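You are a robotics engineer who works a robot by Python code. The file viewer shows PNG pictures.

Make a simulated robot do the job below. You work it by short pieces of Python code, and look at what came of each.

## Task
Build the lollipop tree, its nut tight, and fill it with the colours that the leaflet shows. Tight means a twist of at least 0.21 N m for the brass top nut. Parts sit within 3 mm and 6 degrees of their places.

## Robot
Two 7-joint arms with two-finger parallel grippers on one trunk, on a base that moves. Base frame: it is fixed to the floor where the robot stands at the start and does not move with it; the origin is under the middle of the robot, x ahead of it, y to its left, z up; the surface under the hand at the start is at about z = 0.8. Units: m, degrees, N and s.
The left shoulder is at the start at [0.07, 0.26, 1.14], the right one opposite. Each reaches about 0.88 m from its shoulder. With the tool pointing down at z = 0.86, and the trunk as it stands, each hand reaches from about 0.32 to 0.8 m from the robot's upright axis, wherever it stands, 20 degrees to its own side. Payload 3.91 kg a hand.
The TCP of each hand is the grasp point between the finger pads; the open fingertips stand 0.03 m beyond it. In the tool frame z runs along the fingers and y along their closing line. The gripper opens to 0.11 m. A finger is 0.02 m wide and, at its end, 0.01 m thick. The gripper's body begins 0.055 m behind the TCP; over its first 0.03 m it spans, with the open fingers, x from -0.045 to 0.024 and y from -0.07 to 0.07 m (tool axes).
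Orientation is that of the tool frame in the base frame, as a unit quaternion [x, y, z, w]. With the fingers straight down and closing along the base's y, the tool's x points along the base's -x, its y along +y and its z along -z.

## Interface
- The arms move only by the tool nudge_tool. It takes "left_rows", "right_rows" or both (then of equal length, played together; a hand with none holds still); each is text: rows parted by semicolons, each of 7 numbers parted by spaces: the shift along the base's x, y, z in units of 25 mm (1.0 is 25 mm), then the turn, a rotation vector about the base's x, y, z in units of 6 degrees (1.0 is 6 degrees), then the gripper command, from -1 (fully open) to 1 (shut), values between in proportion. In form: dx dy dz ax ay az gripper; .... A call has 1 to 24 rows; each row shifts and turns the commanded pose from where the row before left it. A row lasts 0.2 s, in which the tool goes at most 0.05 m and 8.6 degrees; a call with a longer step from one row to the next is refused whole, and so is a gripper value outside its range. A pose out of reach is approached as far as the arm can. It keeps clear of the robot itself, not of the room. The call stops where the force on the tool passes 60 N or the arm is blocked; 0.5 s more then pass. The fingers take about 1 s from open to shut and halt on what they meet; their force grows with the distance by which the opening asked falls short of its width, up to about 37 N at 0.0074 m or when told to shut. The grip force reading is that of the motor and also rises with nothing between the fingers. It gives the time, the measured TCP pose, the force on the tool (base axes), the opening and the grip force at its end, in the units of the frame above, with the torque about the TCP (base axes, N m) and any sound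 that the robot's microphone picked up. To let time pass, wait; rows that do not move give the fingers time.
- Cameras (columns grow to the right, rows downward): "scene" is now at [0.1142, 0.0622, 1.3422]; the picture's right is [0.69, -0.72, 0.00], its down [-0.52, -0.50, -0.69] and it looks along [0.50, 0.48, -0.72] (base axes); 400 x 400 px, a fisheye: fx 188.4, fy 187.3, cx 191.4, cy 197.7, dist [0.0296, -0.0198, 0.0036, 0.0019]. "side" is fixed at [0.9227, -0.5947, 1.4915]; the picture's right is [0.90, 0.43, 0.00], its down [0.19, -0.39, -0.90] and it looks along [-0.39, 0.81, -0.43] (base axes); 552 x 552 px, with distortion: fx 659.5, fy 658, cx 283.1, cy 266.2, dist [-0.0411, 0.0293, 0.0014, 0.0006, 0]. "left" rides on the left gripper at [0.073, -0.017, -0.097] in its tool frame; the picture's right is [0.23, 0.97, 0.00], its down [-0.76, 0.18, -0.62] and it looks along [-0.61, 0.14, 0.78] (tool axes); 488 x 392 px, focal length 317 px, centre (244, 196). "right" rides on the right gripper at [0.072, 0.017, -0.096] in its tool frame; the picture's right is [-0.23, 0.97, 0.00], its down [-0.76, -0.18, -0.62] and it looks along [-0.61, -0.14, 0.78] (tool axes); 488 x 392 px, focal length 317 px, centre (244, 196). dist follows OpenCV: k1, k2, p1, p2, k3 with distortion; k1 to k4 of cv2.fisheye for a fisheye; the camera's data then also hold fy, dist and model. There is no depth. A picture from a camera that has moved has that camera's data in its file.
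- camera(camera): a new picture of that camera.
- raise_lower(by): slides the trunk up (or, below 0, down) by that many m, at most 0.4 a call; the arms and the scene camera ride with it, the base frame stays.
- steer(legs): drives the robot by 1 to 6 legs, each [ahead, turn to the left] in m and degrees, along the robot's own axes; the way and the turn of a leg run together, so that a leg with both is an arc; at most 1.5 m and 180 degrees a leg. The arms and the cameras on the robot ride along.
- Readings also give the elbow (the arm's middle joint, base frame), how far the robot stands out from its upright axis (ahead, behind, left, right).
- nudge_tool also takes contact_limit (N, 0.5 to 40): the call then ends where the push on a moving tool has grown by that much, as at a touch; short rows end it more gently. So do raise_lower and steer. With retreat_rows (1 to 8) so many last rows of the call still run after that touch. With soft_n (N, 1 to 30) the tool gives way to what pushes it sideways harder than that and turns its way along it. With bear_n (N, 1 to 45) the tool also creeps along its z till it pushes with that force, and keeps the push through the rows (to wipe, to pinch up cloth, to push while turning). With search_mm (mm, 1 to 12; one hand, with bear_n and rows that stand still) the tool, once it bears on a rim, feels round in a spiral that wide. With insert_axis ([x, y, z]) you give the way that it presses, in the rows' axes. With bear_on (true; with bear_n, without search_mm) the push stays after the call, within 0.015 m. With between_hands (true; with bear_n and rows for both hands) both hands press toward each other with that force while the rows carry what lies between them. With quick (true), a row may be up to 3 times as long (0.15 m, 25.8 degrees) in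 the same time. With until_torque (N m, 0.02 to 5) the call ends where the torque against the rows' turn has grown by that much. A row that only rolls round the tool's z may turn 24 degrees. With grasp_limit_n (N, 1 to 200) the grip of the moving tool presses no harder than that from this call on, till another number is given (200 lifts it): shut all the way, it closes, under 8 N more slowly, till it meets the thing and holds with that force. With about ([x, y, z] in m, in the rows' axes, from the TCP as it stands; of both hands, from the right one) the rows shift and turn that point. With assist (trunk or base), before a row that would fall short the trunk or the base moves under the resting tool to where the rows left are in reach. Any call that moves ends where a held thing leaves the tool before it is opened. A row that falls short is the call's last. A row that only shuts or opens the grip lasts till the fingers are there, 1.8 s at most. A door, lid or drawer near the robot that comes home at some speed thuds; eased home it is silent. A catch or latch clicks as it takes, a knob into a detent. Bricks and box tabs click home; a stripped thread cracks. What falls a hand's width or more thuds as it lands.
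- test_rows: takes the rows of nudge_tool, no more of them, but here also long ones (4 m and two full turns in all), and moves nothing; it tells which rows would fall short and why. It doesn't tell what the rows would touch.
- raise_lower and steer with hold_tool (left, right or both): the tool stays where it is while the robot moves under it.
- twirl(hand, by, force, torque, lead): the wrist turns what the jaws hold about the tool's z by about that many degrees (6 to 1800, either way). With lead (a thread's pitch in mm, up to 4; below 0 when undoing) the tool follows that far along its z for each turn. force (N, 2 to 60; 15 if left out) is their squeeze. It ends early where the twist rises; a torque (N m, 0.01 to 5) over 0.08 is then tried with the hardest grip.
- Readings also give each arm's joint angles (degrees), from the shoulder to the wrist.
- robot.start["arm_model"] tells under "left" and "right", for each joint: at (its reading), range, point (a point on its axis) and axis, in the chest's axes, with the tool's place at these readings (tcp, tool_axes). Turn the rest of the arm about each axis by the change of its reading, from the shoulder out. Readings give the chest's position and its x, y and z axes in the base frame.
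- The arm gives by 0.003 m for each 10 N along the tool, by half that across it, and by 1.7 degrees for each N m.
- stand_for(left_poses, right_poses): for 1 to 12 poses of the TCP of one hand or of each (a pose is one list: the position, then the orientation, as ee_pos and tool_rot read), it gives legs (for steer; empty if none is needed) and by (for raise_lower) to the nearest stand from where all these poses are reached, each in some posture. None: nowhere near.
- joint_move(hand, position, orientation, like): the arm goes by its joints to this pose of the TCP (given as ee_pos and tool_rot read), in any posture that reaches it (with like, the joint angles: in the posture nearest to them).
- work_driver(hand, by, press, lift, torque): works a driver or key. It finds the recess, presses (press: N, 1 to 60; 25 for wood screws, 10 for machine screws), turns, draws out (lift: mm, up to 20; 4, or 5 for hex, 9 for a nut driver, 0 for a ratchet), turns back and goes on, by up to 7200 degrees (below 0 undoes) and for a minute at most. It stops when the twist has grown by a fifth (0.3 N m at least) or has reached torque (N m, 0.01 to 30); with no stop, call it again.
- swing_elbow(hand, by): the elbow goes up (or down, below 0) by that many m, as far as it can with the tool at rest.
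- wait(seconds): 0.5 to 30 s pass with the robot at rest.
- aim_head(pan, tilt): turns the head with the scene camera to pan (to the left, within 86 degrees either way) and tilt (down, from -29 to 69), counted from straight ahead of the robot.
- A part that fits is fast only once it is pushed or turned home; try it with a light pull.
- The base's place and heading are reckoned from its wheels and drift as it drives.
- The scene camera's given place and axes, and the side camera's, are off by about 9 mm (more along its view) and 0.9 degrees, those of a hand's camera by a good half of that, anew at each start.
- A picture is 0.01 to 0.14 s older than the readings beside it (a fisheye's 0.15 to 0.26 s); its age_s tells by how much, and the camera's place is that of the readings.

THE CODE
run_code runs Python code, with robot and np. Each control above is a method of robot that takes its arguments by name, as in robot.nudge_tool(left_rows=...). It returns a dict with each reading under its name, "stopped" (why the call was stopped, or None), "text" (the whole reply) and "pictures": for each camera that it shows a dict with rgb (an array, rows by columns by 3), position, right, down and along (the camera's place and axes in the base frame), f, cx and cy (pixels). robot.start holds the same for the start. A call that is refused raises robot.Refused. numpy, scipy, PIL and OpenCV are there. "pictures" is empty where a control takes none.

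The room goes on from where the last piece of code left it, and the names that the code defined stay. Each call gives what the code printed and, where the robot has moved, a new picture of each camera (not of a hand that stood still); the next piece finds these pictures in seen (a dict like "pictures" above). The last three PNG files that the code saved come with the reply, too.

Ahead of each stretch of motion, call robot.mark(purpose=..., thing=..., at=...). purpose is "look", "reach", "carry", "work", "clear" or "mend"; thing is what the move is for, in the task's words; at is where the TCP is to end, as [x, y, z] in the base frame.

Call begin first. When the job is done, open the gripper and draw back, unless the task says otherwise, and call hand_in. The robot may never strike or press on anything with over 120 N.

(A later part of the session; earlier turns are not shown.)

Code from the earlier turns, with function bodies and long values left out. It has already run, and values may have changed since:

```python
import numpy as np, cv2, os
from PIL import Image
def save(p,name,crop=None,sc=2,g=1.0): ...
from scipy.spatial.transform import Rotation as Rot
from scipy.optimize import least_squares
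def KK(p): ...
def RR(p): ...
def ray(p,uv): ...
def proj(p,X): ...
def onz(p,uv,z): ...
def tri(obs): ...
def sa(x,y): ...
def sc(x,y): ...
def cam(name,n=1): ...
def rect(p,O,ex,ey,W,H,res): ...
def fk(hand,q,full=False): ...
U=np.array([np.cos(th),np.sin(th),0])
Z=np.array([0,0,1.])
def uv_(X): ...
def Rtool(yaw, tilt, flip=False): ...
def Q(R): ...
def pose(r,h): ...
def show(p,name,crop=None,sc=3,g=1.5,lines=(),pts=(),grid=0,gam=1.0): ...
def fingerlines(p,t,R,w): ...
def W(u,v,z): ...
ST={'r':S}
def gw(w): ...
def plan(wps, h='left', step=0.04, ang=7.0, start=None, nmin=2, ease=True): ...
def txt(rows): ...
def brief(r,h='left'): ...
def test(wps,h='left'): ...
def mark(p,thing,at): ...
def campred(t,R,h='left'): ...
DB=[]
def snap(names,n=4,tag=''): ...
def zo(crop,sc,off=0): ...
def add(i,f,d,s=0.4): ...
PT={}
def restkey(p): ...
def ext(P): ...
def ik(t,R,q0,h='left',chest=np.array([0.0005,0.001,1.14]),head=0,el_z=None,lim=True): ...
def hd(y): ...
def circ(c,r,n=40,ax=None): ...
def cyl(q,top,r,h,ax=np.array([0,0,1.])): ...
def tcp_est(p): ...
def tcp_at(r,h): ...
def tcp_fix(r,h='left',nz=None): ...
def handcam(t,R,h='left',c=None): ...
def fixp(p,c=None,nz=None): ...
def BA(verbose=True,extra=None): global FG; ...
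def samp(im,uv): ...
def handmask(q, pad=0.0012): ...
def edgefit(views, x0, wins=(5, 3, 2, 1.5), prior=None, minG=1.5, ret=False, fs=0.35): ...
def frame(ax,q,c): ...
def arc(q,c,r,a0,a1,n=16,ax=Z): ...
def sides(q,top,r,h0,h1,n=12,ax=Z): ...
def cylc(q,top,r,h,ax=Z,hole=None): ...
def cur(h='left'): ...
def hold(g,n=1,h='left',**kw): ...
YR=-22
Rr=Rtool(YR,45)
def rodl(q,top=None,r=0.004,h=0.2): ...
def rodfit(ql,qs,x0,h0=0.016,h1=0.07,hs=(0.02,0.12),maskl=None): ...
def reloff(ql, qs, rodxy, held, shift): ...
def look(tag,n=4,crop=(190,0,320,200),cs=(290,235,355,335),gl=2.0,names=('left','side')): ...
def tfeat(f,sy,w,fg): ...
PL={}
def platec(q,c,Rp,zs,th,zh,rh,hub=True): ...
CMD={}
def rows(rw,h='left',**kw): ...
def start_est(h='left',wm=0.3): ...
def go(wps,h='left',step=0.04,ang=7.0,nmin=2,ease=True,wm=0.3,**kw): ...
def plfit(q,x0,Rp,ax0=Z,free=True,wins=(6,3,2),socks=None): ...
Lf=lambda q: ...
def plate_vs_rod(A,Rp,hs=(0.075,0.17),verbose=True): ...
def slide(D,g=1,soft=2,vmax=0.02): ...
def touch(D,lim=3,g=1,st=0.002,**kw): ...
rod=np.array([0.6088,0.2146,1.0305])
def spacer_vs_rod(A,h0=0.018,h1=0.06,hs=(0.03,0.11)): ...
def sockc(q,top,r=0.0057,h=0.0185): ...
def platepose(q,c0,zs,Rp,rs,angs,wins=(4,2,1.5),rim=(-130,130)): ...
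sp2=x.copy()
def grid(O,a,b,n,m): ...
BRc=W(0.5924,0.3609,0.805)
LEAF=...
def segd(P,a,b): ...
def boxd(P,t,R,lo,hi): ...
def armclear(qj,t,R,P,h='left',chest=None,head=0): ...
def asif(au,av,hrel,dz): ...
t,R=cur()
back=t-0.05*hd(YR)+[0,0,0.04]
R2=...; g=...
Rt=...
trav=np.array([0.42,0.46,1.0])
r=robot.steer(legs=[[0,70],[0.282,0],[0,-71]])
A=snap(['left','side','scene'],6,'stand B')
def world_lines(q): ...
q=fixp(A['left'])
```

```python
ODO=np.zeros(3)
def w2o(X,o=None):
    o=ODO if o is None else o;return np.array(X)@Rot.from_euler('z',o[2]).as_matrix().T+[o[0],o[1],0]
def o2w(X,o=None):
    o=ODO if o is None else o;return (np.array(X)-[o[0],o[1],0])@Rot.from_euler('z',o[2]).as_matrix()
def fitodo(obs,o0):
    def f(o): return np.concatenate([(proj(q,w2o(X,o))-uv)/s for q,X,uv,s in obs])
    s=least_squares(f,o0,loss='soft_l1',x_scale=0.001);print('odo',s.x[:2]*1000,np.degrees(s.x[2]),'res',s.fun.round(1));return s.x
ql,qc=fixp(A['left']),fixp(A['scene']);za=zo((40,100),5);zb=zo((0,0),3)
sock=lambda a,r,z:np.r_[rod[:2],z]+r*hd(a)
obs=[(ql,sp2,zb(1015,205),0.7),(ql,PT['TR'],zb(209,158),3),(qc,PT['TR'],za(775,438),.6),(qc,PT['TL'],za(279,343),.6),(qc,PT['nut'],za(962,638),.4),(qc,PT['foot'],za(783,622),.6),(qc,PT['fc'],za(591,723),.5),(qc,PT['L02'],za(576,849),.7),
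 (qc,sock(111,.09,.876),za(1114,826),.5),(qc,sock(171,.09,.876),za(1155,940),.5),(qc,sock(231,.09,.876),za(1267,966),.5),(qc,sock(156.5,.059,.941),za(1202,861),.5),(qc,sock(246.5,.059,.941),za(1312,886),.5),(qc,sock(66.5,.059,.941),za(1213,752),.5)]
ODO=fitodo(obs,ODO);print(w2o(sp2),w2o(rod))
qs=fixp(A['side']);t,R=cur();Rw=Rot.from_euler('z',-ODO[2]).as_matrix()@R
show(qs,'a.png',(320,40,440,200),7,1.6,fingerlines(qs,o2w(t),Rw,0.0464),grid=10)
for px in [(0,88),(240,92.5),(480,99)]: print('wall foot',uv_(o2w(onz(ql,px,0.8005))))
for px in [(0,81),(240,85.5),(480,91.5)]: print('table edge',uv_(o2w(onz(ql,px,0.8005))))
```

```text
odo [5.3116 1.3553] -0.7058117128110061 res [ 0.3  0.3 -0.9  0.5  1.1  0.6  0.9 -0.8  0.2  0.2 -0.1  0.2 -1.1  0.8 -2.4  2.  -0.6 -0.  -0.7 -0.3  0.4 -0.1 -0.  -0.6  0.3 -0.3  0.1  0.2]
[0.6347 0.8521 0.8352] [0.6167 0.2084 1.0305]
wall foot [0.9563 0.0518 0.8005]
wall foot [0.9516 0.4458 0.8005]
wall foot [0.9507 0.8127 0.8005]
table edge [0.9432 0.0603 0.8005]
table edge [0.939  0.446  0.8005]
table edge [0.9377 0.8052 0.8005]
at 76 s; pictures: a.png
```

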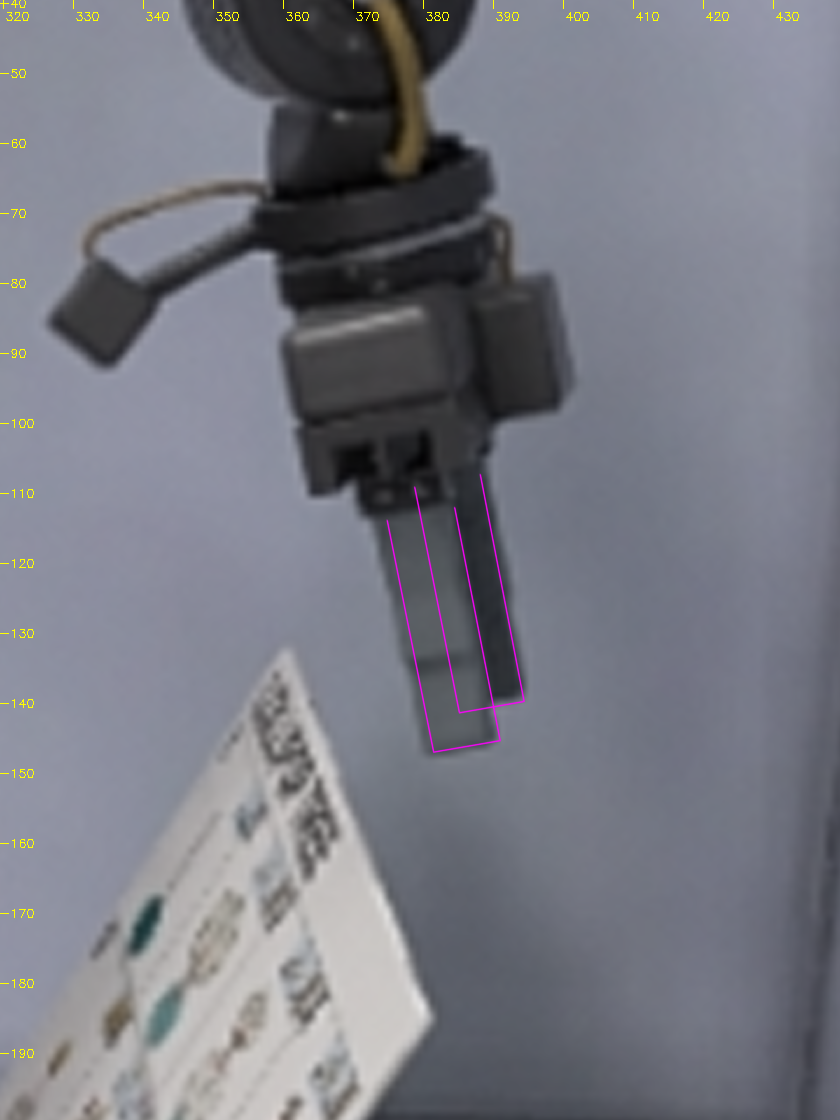

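```python
def Ro(R): return Rot.from_euler('z',ODO[2]).as_matrix()@R
def Rw_(R): return Rot.from_euler('z',-ODO[2]).as_matrix()@R
def clear_now(P=None):
    r=ST['r'];t,R=cur();hdg=r['robot x, y, heading'][2]-np.degrees(ODO[2])
    dl,dh,dw,pts=armclear(np.array(r['left_joint angles']),o2w(t),Rw_(R),LEAF if P is None else P,chest=o2w(r['chest position']),head=hdg)
    print('clear: link %.3f hand %.3f wall %.3f'%(dl,dh,dw),'tcp uv',uv_(o2w(t)),'elbow',uv_(pts[3]))
R2=Ro(Rtool(21,8));g2w=sp2+[0,0,0.009]-0.0027*U;g2=w2o(g2w)
path=[(w2o(W(0.865,0.565,1.125)),R2,gw(0.04)),(w2o(g2w+0.003*U+[0,0,0.225]),R2),(w2o(g2w+0.003*U+[0,0,0.12]),R2)]
test(path+[(g2,R2)])
r=go(path,step=0.03);clear_now()
A=snap(['left','side'],4,'behind leaflet');show(A['side'],'a.png',(250,20,480,290),4,1.6,grid=10)
```

```text
every row is in reach
t=78.8 left stop: None pos [0.6334 0.8535 0.9644] uv [0.8972 0.5698] F [0.7, -0.9, -0.2] T [-0.02, 0.0, -0.01] w 0.0404 gf 0.0 q [101.1, 65.8, -122.9, 78.7, -62.1, 4.1, 126.2] el [0.3779, 0.8501, 1.3128] chest [0.1091, 0.265, 1.2905]
    ["left joints allow a turn about the tool's z of: [300.0, -50.0]"]
    err mm [-1.5  1.3  0.2] deg [0.04 0.2  0.04]
clear: link 0.094 hand 0.034 wall 0.022 tcp uv [0.8847 0.5814 0.9644] elbow [0.6451 0.6661 1.3087]
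ids {'left': 54, 'side': 55}
at 79 s; pictures: scene, left, side, a.png
```

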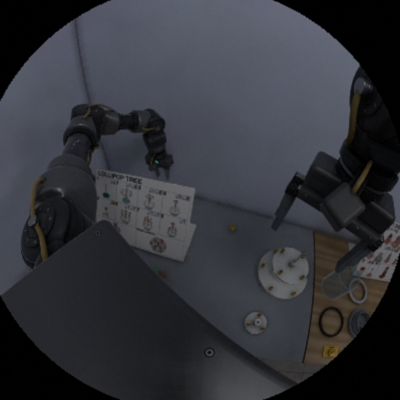

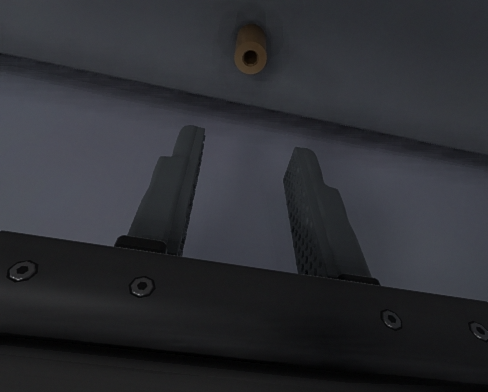

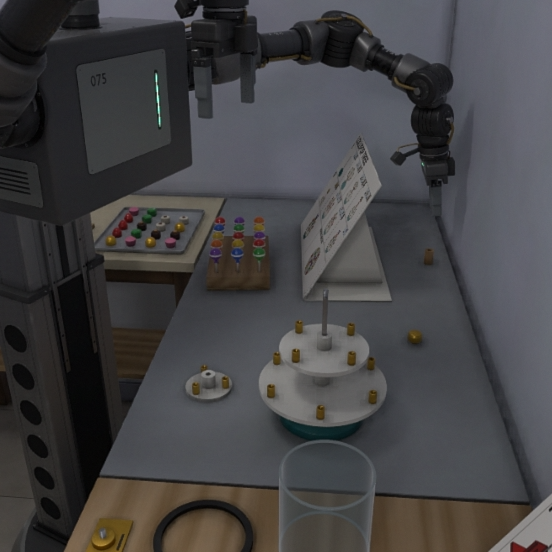

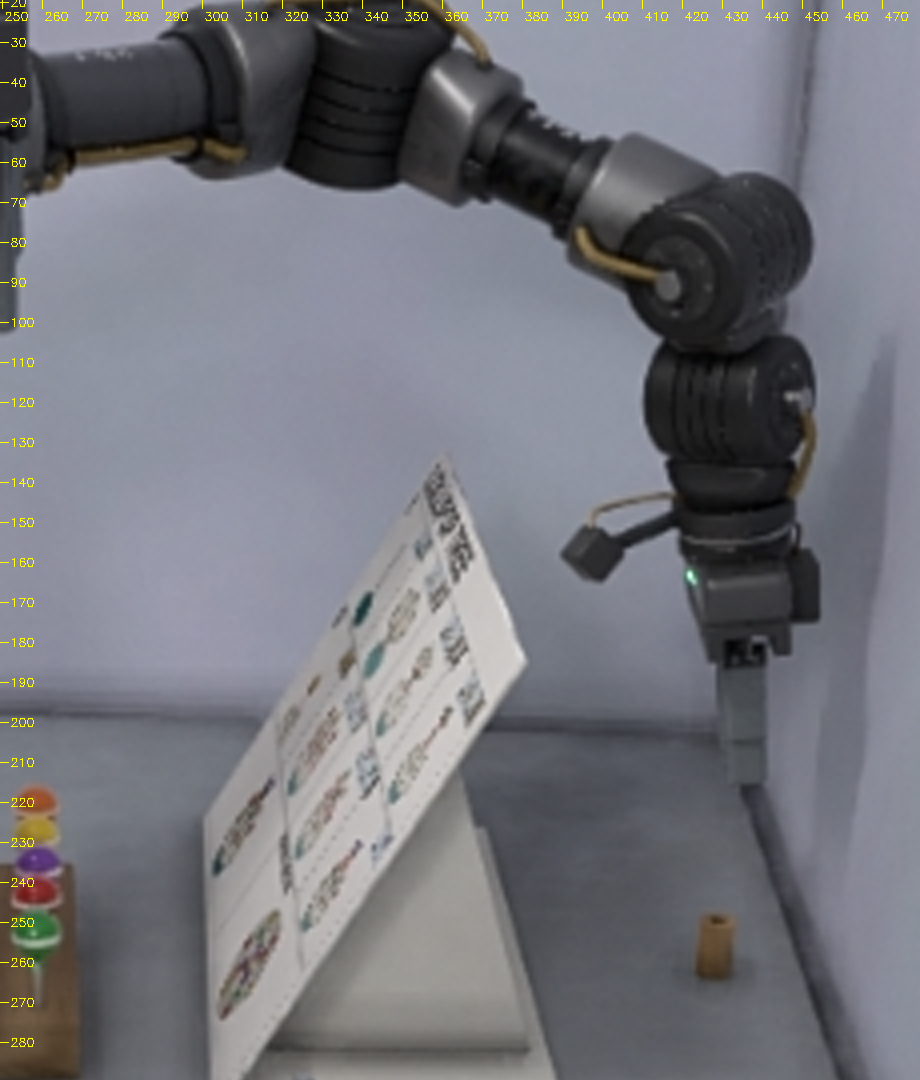

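```python
q=fixp(A['left'])
x,inf=edgefit([(q,lambda x,q:cylc(q,np.r_[x[:2],0.8355],0.0108,0.0348,hole=0.0054),handmask(q),1)],w2o(sp2)[:2],wins=(6,3,2));print(x,w2o(sp2),inf['mad'])
Y2=21+np.degrees(ODO[2]);g2=np.r_[x,0.8445]-0.0027*hd(Y2)
r=go([(g2,R2)],step=0.02);clear_now()
A=snap(['left','side'],4,'at sp2');q=fixp(A['left']);t,R=cur()
x,inf=edgefit([(q,lambda x,q:cylc(q,x[:3],0.0108,0.0348,hole=0.0054),handmask(q),1)],[*x,0.8355],wins=(6,3,2));rel=(x-t)@np.array([hd(Y2),hd(Y2+90),Z]).T;print(x,inf['mad'],rel)
a=show(A['side'],None,(250,20,480,290),3,1.6,grid=10);b=show(q,None,(160,80,340,260),4.5,2.5,cylc(q,x,.0108,.0348))
Image.fromarray(np.hstack([a,b])).save('a.png')
```

```text
[0.6338 0.8521] [0.6347 0.8521 0.8352] 0.29453839150830796
t=80.6 left stop: None pos [0.6308 0.8505 0.8441] uv [0.8937 0.568 ] F [-0.9, 0.2, -0.4] T [-0.03, -0.04, -0.02] w 0.0404 gf 0.1 q [83.4, 60.0, -124.4, 69.8, -44.5, 5.0, 127.3] el [0.4078, 0.8312, 1.2485] chest [0.1106, 0.2651, 1.2906]
    ["left joints allow a turn about the tool's z of: [310.0, -50.0]"]
    err mm [-0.4 -0.6 -0.4] deg [0.04 0.2  0.04]
clear: link 0.051 hand 0.045 wall 0.024 tcp uv [0.8812 0.5795 0.8441] elbow [0.6661 0.6364 1.2492]
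ids {'left': 56, 'side': 57}
[0.6326 0.8519 0.8361] 0.24058995896767982 [ 0.0019 -0.0001 -0.0081]
at 81 s; pictures: scene, left, side, a.png
```

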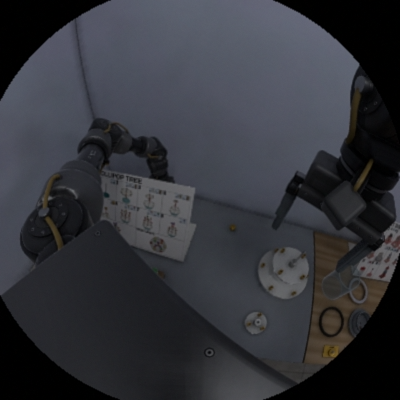

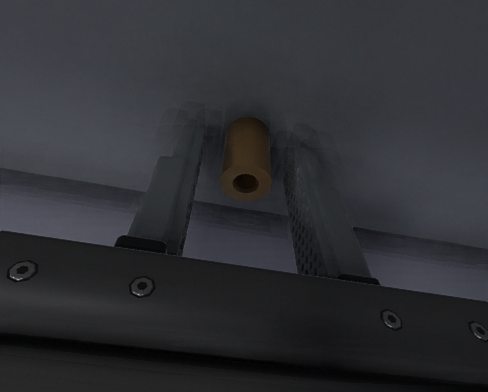

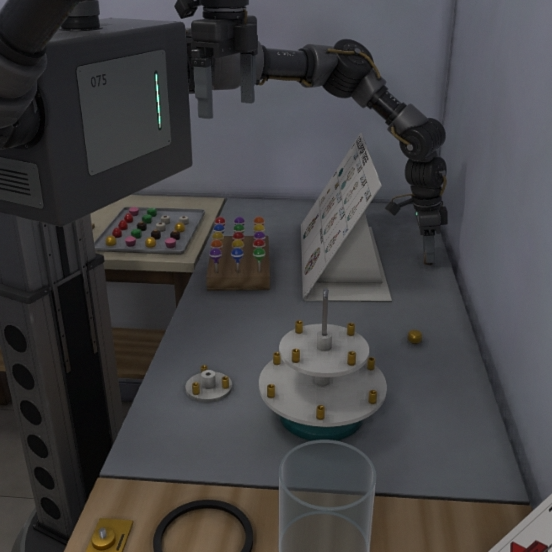

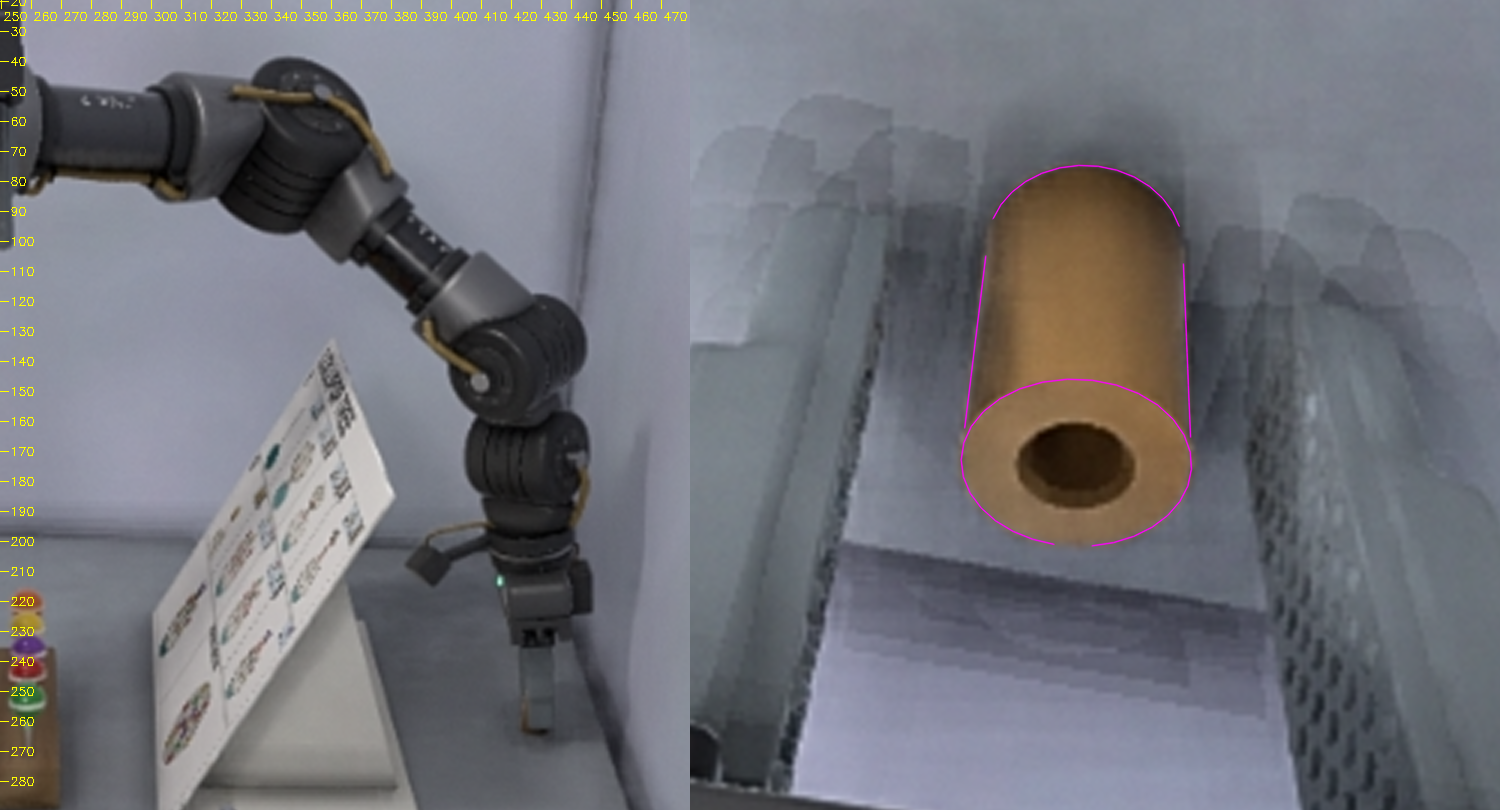

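```python
r=hold(1,1,grasp_limit_n=25)
A=snap(['left'],4,'grip sp2');q=fixp(A['left']);t,R=cur()
x,inf=edgefit([(q,lambda x,q:cylc(q,x[:3],0.0108,0.0348,hole=0.0054),handmask(q),1)],x,wins=(4,2));rel=(x-t)@np.array([hd(Y2),hd(Y2+90),Z]).T;print(x,inf['mad'],rel)
INH=dict(top=R.T@(x-t),ax=R.T@Z)
q0=fixp(DB[0]);show(q0,'a.png',(200,270,300,340),10,2.5,grid=5)
for px in [(226,316),(238,320),(243,314),(231,312)]: print('leg foot',uv_(onz(q0,px,0.0)))
def robot2odo(X,R=None):
    x,y,h=ST['r']['robot x, y, heading'];Rb=Rot.from_euler('z',h,degrees=True).as_matrix()
    return (Rb@X+[x,y,0],None if R is None else Rb@R)
def asif2(au,av,hrel,dz):
    # world pose seen from a future stand, put where the robot stands now
    f=asif(au,av,hrel,dz);dn=ST['r']['chest position'][2]-1.14
    def g(t,R):
        a,b=f(t,R);return robot2odo(a+[0,0,dn],b)
    return g
nut=PT['nut'].copy();sm=PL['small']
trav,Rtr=robot2odo(np.array([0.55,0.26,1.15]),Rtool(-15,8))
out=[(t+[0,0,0.03]+0.002*U,R2),(w2o(g2w+0.003*U+[0,0,0.235]),R2),(w2o(W(0.865,0.52,1.145)),R2),(trav,Rtr)]
for st in [(0.05,-0.02,-21,0.15),(0.06,0.0,-21,0.15),(0.07,0.02,-21,0.15)]:
    f=asif2(*st);Rv=Rtool(-15,0)
    more=[f(np.r_[rod[:2],1.08],Rtool(-15,8)),f(np.r_[rod[:2],0.995],Rtool(-15,8)),f(np.r_[rod[:2],1.08],Rtool(-15,8)),f(np.r_[sm[:2],0.95],Rv),f(np.r_[sm[:2],0.84],Rv),f(np.r_[sm[:2],0.9],Rv),f(np.r_[rod[:2]-[0.08,0],1.08],Rv),f(np.r_[rod[:2],1.08],Rv),f(np.r_[nut[:2],0.95],Rv),f(np.r_[nut[:2],0.832],Rv),f(np.r_[nut[:2],0.95],Rv),f(np.r_[rod[:2],1.08],Rv)]
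    print(st);test(out+more)
```

```text
t=82.0 left stop: None pos [0.6324 0.8522 0.844 ] uv [0.8958 0.569 ] F [0.2, 0.4, 0.0] T [0.01, 0.03, 0.0] w 0.021 gf 20.8 q [83.3, 60.0, -124.3, 69.5, -44.5, 5.1, 127.2] el [0.4084, 0.8276, 1.2464] chest [0.1104, 0.2651, 1.2906]
    ["left joints allow a turn about the tool's z of: [310.0, -50.0]"]
ids {'left': 58}
[0.634  0.8527 0.8366] 0.11892099810136303 [ 0.0023 -0.0003 -0.0076]
leg foot [ 0.3834 -0.1421  0.    ]
leg foot [ 0.381 -0.23   0.   ]
leg foot [ 0.4326 -0.2506 -0.    ]
leg foot [ 0.4216 -0.1657  0.    ]
(0.05, -0.02, -21, 0.15)
left hand would fall short: row 8, 9, 10, 11 (row 8: joint 5, 7 at its end (1 is at the shoulder); short by 0.059 m and 2.0 degrees; another posture of the arm reaches the last pose; with assist the robot looks for a place from which the rows are in reach)
(0.06, 0.0, -21, 0.15)
left hand would fall short: row 8, 9, 10, 11 (row 8: joint 5, 7 at its end (1 is at the shoulder); short by 0.08 m and 3.0 degrees; another posture of the arm reaches the last pose; with assist the robot looks for a place from which the rows are in reach)
(0.07, 0.02, -21, 0.15)
left hand would fall short: row 8, 9, 10, 11 (row 8: joint 5, 7 at its end (1 is at the shoulder); short by 0.097 m and 3.0 degrees; another posture of the arm reaches the last pose; with assist the robot looks for a place from which the rows are in reach)
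at 82 s; pictures: scene, left, side, a.png
```

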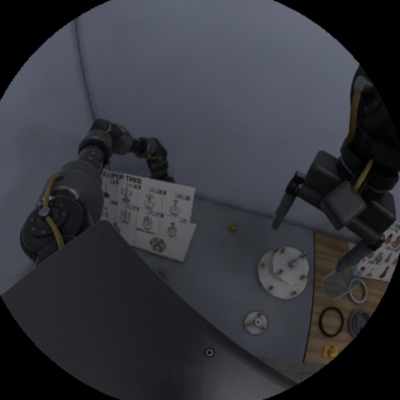

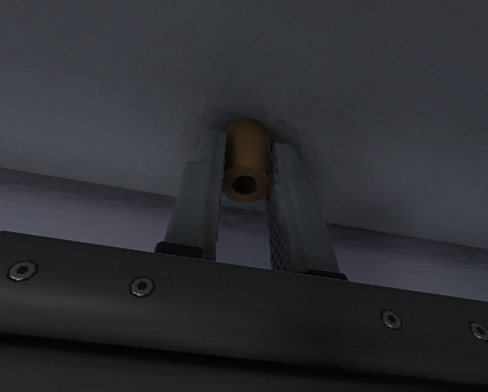

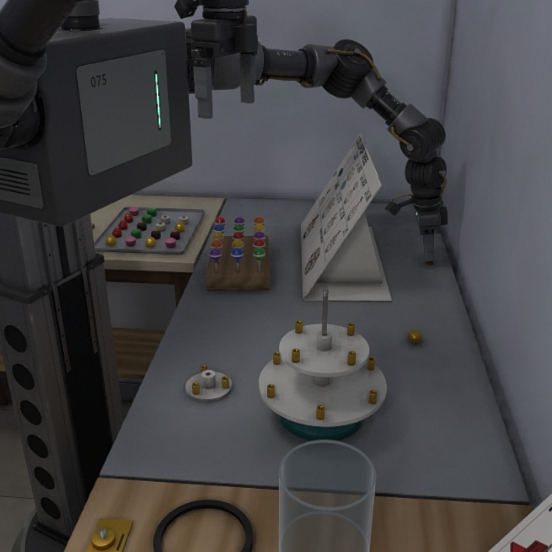

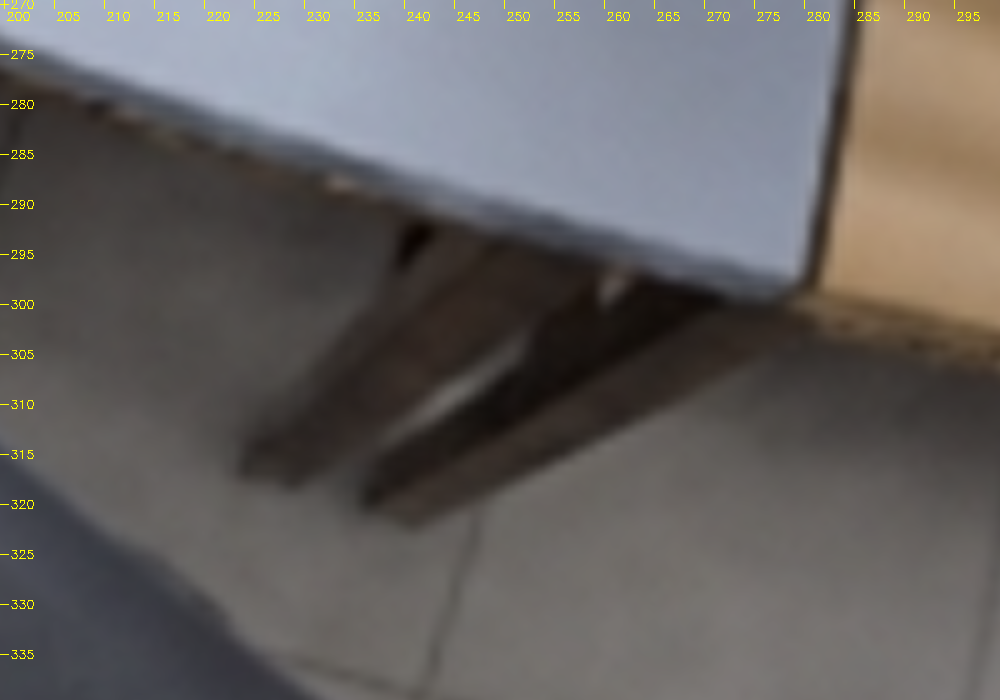

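```python
Lp=lambda i,j:PT['L%d%d'%(i,j)]
for st in [(0.05,-0.02,-21,0.15),(0.04,-0.02,-21,0.15),(0.03,0.0,-21,0.12),(0.05,0.02,-21,0.15)]:
    f=asif2(*st);Rv=Rtool(-44,0);Rn=Rtool(-20,0)
    more=[f(np.r_[rod[:2],1.08],Rtool(-25,8)),f(np.r_[rod[:2],0.995],Rtool(-25,8)),f(np.r_[rod[:2]-[0.04,0],1.06],Rtool(-25,8)),f(np.r_[sm[:2]+[.02,0],0.92],Rv),f(np.r_[sm[:2],0.84],Rv),f(np.r_[sm[:2]+[.01,0],0.9],Rv),f(np.r_[rod[:2]-[0.08,0],1.08],Rv),f(np.r_[rod[:2],1.08],Rv),f(np.r_[nut[:2],0.95],Rn),f(np.r_[nut[:2],0.832],Rn),f(np.r_[nut[:2],0.95],Rn),f(np.r_[rod[:2],1.08],Rn)]
    print(st);test(out+more)
for st in [(0.05,-0.02,-21,0.15),(0.05,-0.02,-21,0.25),(0.03,0.0,-21,0.2)]:
  f=asif2(*st)
  for ij,a,rr,z,yaw in [((0,0),21,.03,1.085,-20),((4,0),171,.09,0.955,-20),((2,0),-69,.09,.955,-69),((3,2),51,.09,.955,-110)]:
    Rp=Rtool(-20,0);Ry=Rtool(yaw,0);L=Lp(*ij);s=np.r_[rod[:2],z]+rr*hd(a)
    more=[f(np.r_[rod[:2],1.08],Rp),f(W(0.55,0.3,1.0),Rp),f(L+[0,0,.07],Rp),f(L+[0,0,0.02],Rp),f(L+[0,0,.12],Rp),f(W(0.56,0.3,1.04),Rtool((yaw-20)/2,0)),f(s+[0,0,0.04],Ry),f(s,Ry),f(s+[0,0,0.06],Ry),f(W(0.55,0.3,1.02),Rp),f(L+[0,0,.07],Rp)]
    print(st,ij);test([(t+[0,0,0.3],R2),(trav,Rtr)]+more)
```

```text
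(0.05, -0.02, -21, 0.15)
every row is in reach
(0.04, -0.02, -21, 0.15)
every row is in reach
(0.03, 0.0, -21, 0.12)
left hand would fall short: row 14 (row 14: joint 3 at its end (1 is at the shoulder); short by 0.01 m and 0.0 degrees; another posture of the arm reaches the last pose; with assist the robot looks for a place from which the rows are in reach)
(0.05, 0.02, -21, 0.15)
every row is in reach
(0.05, -0.02, -21, 0.15) (0, 0)
left hand would fall short: row 9, 10, 11, 12 (row 9: joint 1, 2 at its end (1 is at the shoulder); short by 0.063 m and 0.0 degrees; another posture of the arm reaches the last pose; with assist the robot looks for a place from which the rows are in reach)
(0.05, -0.02, -21, 0.15) (4, 0)
left hand would fall short: row 5, 6, 7, 8, 13 (row 5: joint 5 at its end (1 is at the shoulder); short by 0.282 m and 0.0 degrees; another posture of the arm reaches the last pose; with assist the robot looks for a place from which the rows are in reach)
(0.05, -0.02, -21, 0.15) (2, 0)
left hand would fall short: row 9, 10, 11, 12 (row 9: joint 1, 2 at its end (1 is at the shoulder); short by 0.177 m and 10.0 degrees; another posture of the arm reaches the last pose; with assist the robot looks for a place from which the rows are in reach)
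(0.05, -0.02, -21, 0.15) (3, 2)
left hand would fall short: row 9, 10, 11, 12 (row 9: joint 1, 2 at its end (1 is at the shoulder); short by 0.083 m and 11.0 degrees; another posture of the arm reaches the last pose; with assist the robot looks for a place from which the rows are in reach)
(0.05, -0.02, -21, 0.25) (0, 0)
every row is in reach
(0.05, -0.02, -21, 0.25) (4, 0)
every row is in reach
(0.05, -0.02, -21, 0.25) (2, 0)
every row is in reach
(0.05, -0.02, -21, 0.25) (3, 2)
every row is in reach
(0.03, 0.0, -21, 0.2) (0, 0)
every row is in reach
(0.03, 0.0, -21, 0.2) (4, 0)
every row is in reach
(0.03, 0.0, -21, 0.2) (2, 0)
every row is in reach
(0.03, 0.0, -21, 0.2) (3, 2)
every row is in reach
at 82 s; pictures: scene, side
```

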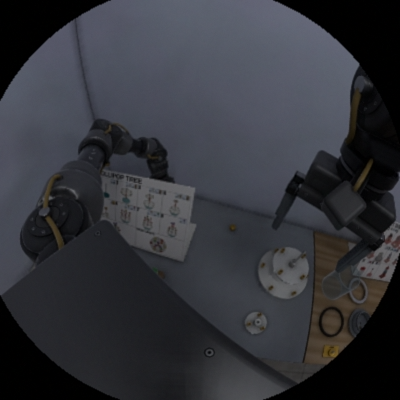

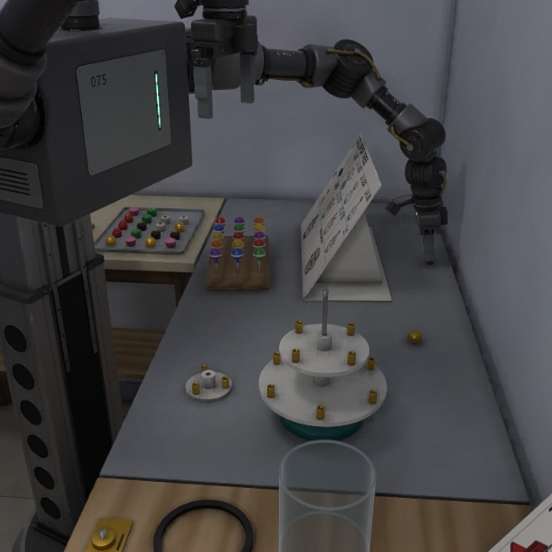

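```python
trav,Rtr=robot2odo(np.array([0.54,0.27,1.15]),Rtool(-22,8))
out=[(t+[0,0,0.03]+0.002*U,R2),(w2o(g2w+0.003*U+[0,0,0.235]),R2),(w2o(W(0.865,0.52,1.148)),R2),(trav,Rtr)]
test(out)
mark('carry','third spacer',np.r_[w2o(rod)[:2],0.995])
r=go(out,step=0.035);clear_now()
x,y,h=r['robot x, y, heading'];me=o2w([x,y,0]);ht=h-np.degrees(ODO[2]);d=me-W(0.05,0.0,0)
a=np.degrees(np.arctan2(d[1],d[0]));legs=[[0,float(a-ht)],[-float(np.linalg.norm(d)),0],[0,float(0-a)]];print(uv_(me),ht,legs,r['stands out'])
```

```text
every row is in reach
t=86.3 left stop: None pos [0.6599 0.5117 1.1519] uv [0.7994 0.2412] F [-0.4, 0.4, 0.5] T [0.0, -0.01, 0.0] w 0.021 gf 21.7 q [123.1, 35.5, -118.5, 106.2, -68.7, 17.2, 137.2] el [0.4748, 0.7097, 1.4532] chest [0.1103, 0.2649, 1.2911]
    ["left joints allow a turn about the tool's z of: [310.0, -30.0]"]
    err mm [-0.8 -1.8  1.9] deg [-0.34 -0.25  0.02]
clear: link 0.186 hand 0.124 wall 0.104 tcp uv [0.791  0.2516 1.1519] elbow [0.687  0.5006 1.4559]
[0.1902 0.2091 0.    ] -1.3941882871889941 [[0, 78.55126933364002], [-0.25181026204928264, 0], [0, -77.15708104645103]] [0.581, 0.284, 0.536, 0.323]
at 86 s; pictures: scene, left, side
```

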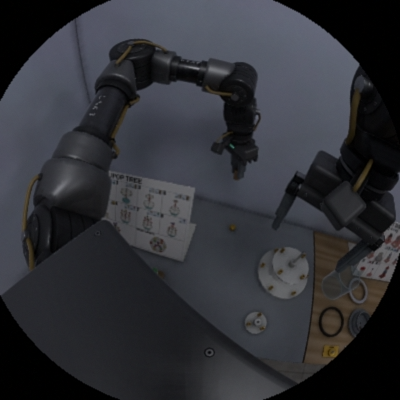

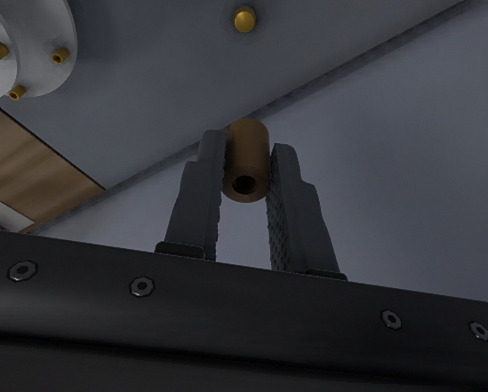

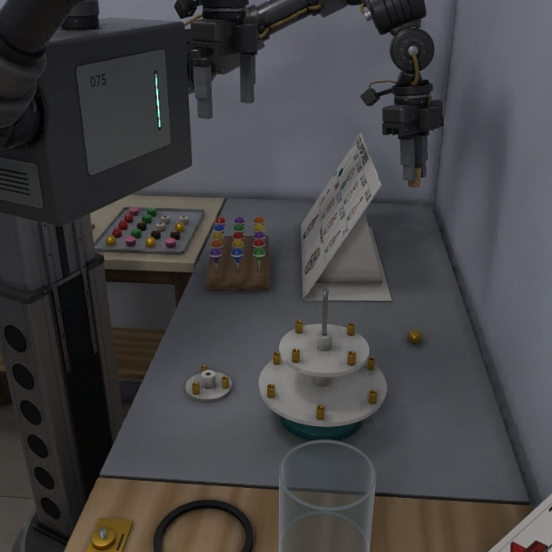

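```python
r=robot.steer(legs=legs);ST['r']=r;brief(r);print(r['robot x, y, heading'])
for h in('left','right'): CMD[h]=list(pose(r,h))
A=snap(['left','side','scene'],6,'stand A2')
def world_lines(q):
    L=cyl(q,w2o(np.r_[PT['nut'][:2],0.82]),.014,.014)+cyl(q,w2o(rod),.004,.08)+[arc(q,w2o(np.r_[rod[:2],0.8635]),.1023,-178,178,60),arc(q,w2o(np.r_[rod[:2],0.9285]),.0704,-178,178,60),arc(q,w2o(np.r_[PL['small'][:2],0.807]),.0402,-178,178,60)]
    L.append(proj(q,w2o(np.array([BRc+(PT['TR']-BRc)*s for s in np.linspace(0,1,9)]+[PT['TR']+(PT['TL']-PT['TR'])*s for s in np.linspace(0,1,9)]))))
    return L
q=fixp(A['scene']);show(q,'a.png',(60,120,320,310),5,1.8,world_lines(q),grid=10)
q=fixp(A['left']);show(q,'b.png',(0,0,488,300),3,1.8,world_lines(q)[:10],grid=10)
```

```text
t=95.0 left stop: None pos [0.5913 0.3009 1.1506] uv [0.6599 0.069 ] F [-0.2, -0.1, 0.5] T [-0.03, -0.02, -0.02] w 0.021 gf 21.1 q [122.9, 35.7, -118.3, 106.2, -68.8, 17.1, 137.1] el [0.3923, 0.4898, 1.4532] chest [0.0565, 0.0208, 1.2896]
[0.0586, 0.021, 1.7]
ids {'left': 59, 'side': 60, 'scene': 61}
at 95 s; pictures: scene, right, left, side, a.png, b.png
```

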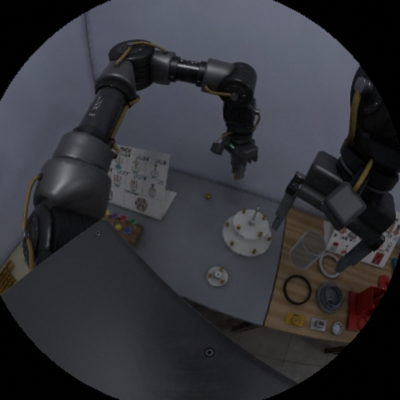

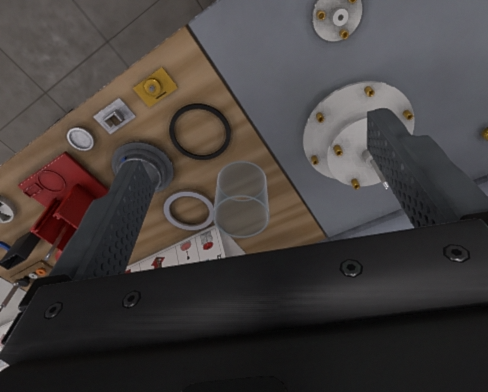

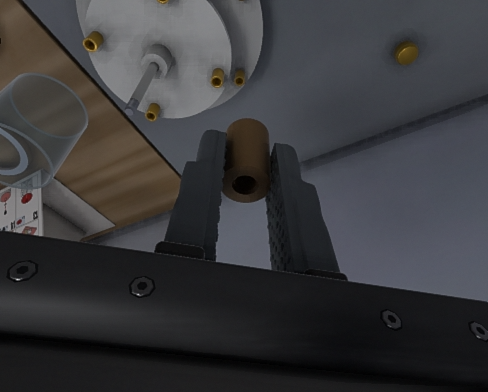

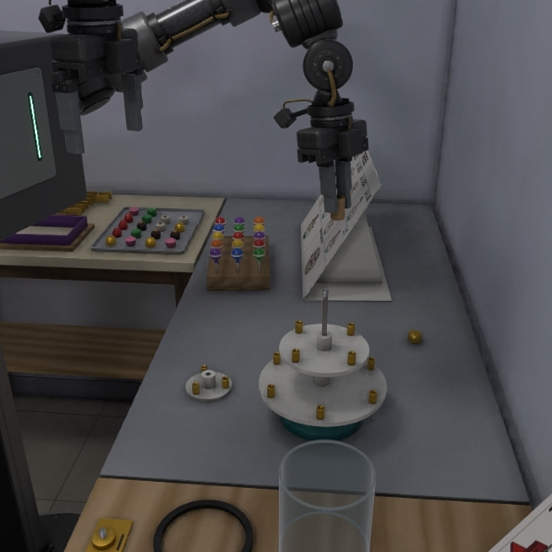

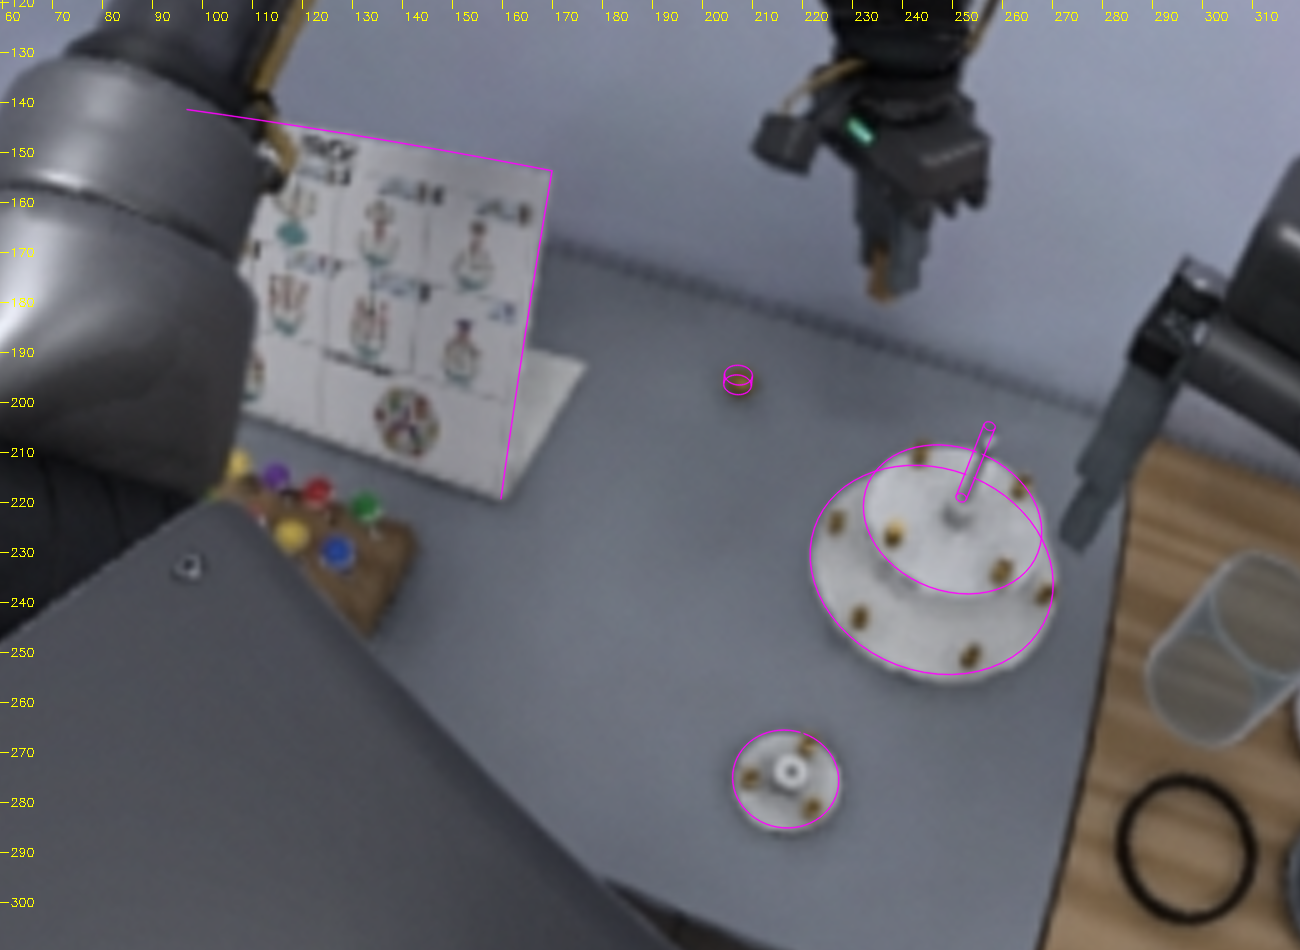

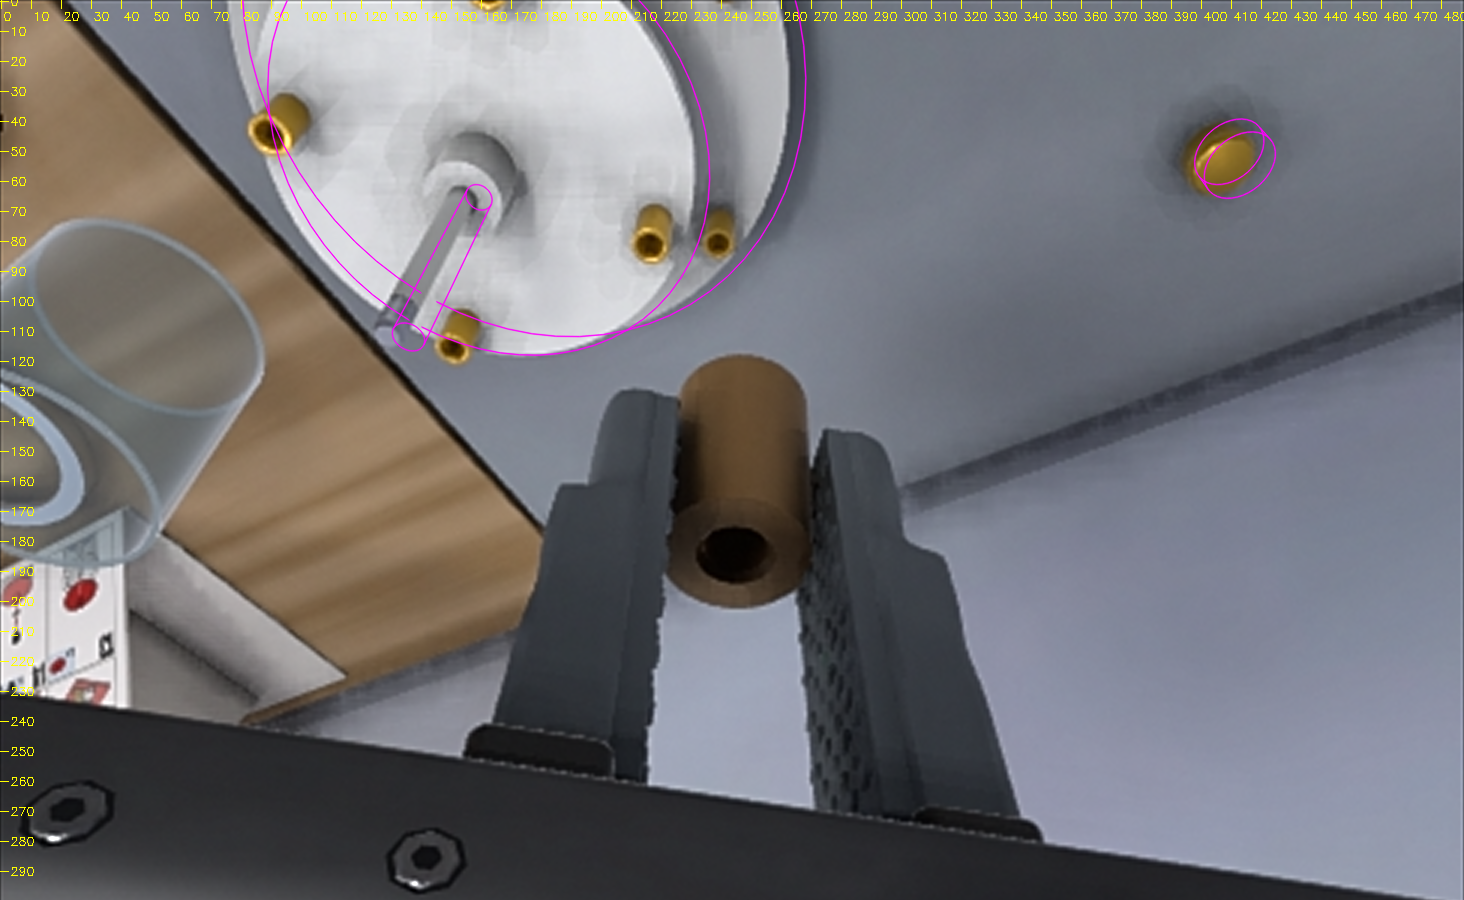

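```python
ql,qc=fixp(A['left']),fixp(A['scene']);za=zo((60,120),5)
obs=[(ql,PT['nut']+[0,0,.002],zb(1220,160),1),(ql,sock(246.5,.059,.947),zb(270,132),.7),(ql,sock(-23.5,.059,.947),zb(453,348),.7),(ql,sock(66.5,.059,.947),zb(650,245),.7),(ql,sock(50.8,.09,.882),zb(718,243),.7),
 (qc,PT['TR'],za(552,171),.8),(qc,PT['nut'],za(739,384),.6),(qc,PT['foot'],za(587,363),.6),(qc,PT['fc'],za(407,422),.5),(qc,PT['L02'],za(365,508),.5),(qc,PT['L01'],za(336,552),.5),(qc,PT['L11'],za(291,534),.5),(qc,PT['sh'],za(791,771),.4),
 (qc,sock(171,.09,.876),za(860,617),.5),(qc,sock(231,.09,.876),za(971,657),.5)]
ODO=fitodo(obs,ODO)
_fixp0=fixp
def fixp(p,c=None,nz=None):
    q=_fixp0(p,c,nz)
    if p['name']=='side' and p['r']['clock']>90:
        Rz=Rot.from_euler('z',ODO[2]).as_matrix();q.update(position=w2o(q['position']),right=Rz@q['right'],down=Rz@q['down'],along=Rz@q['along'])
    return q
rodw=rod.copy();rod=w2o(rodw);DA=np.degrees(ODO[2]);print(rod,DA)
def W2(u,v,z): return w2o(W(u,v,z))
t,R=cur();Y3=-25;ax=R@INH['ax'];R3=Rot.from_euler('z',-4,degrees=True).as_matrix()@Rot.align_vectors([Z],[ax])[0].as_matrix()@R
hov=rod+[0,0,0.0348+0.008]-R3@INH['top'];print(ax,hov)
r=go([(hov+[-0.003,0.015,0.02],R3),(hov,R3)],step=0.03)
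A=snap(['left','side'],6,'hover sp2');off=spacer_vs_rod(A,0.018,0.07,(0.02,0.065))
```

```text
odo [ 3.1559 -0.0406] -1.0003946177050136 res [ 0.6  0.5 -0.7  0.5 -0.3 -0.2  0.1 -0.5  1.5 -0.6  1.   0.2  0.8 -0.4  0.3  0.1 -0.5  0.2  0.2 -0.7  0.6 -0.1 -0.2  0.4  0.2  0.1  0.  -0.3  0.3 -0.7]
[0.6156 0.2039 1.0305] -1.0003946177050136
[-0.0088  0.006   0.9999] [0.6136 0.2051 1.0809]
t=96.7 left stop: None pos [0.6139 0.206  1.0816] uv [ 0.6469 -0.0277] F [-0.1, 0.1, 0.3] T [-0.01, 0.01, -0.02] w 0.021 gf 21.0 q [112.7, 22.6, -117.2, 100.1, -63.4, 11.2, 141.2] el [0.4512, 0.4122, 1.4149] chest [0.057, 0.0214, 1.2885]
    ["left joints allow a turn about the tool's z of: [320.0, -30.0]"]
    err mm [0.3 0.9 0.7] deg [-0.07 -0.23  0.18]
ids {'left': 62, 'side': 63}
rod [0.615  0.2037 0.0039] bot [0.6156 0.2046 1.0389] side shift [ 0.0002 -0.0011] off [-0.0009 -0.0009] kin [-0.     -0.0007 -0.0084]
at 97 s; pictures: scene, left, side, a.png
```

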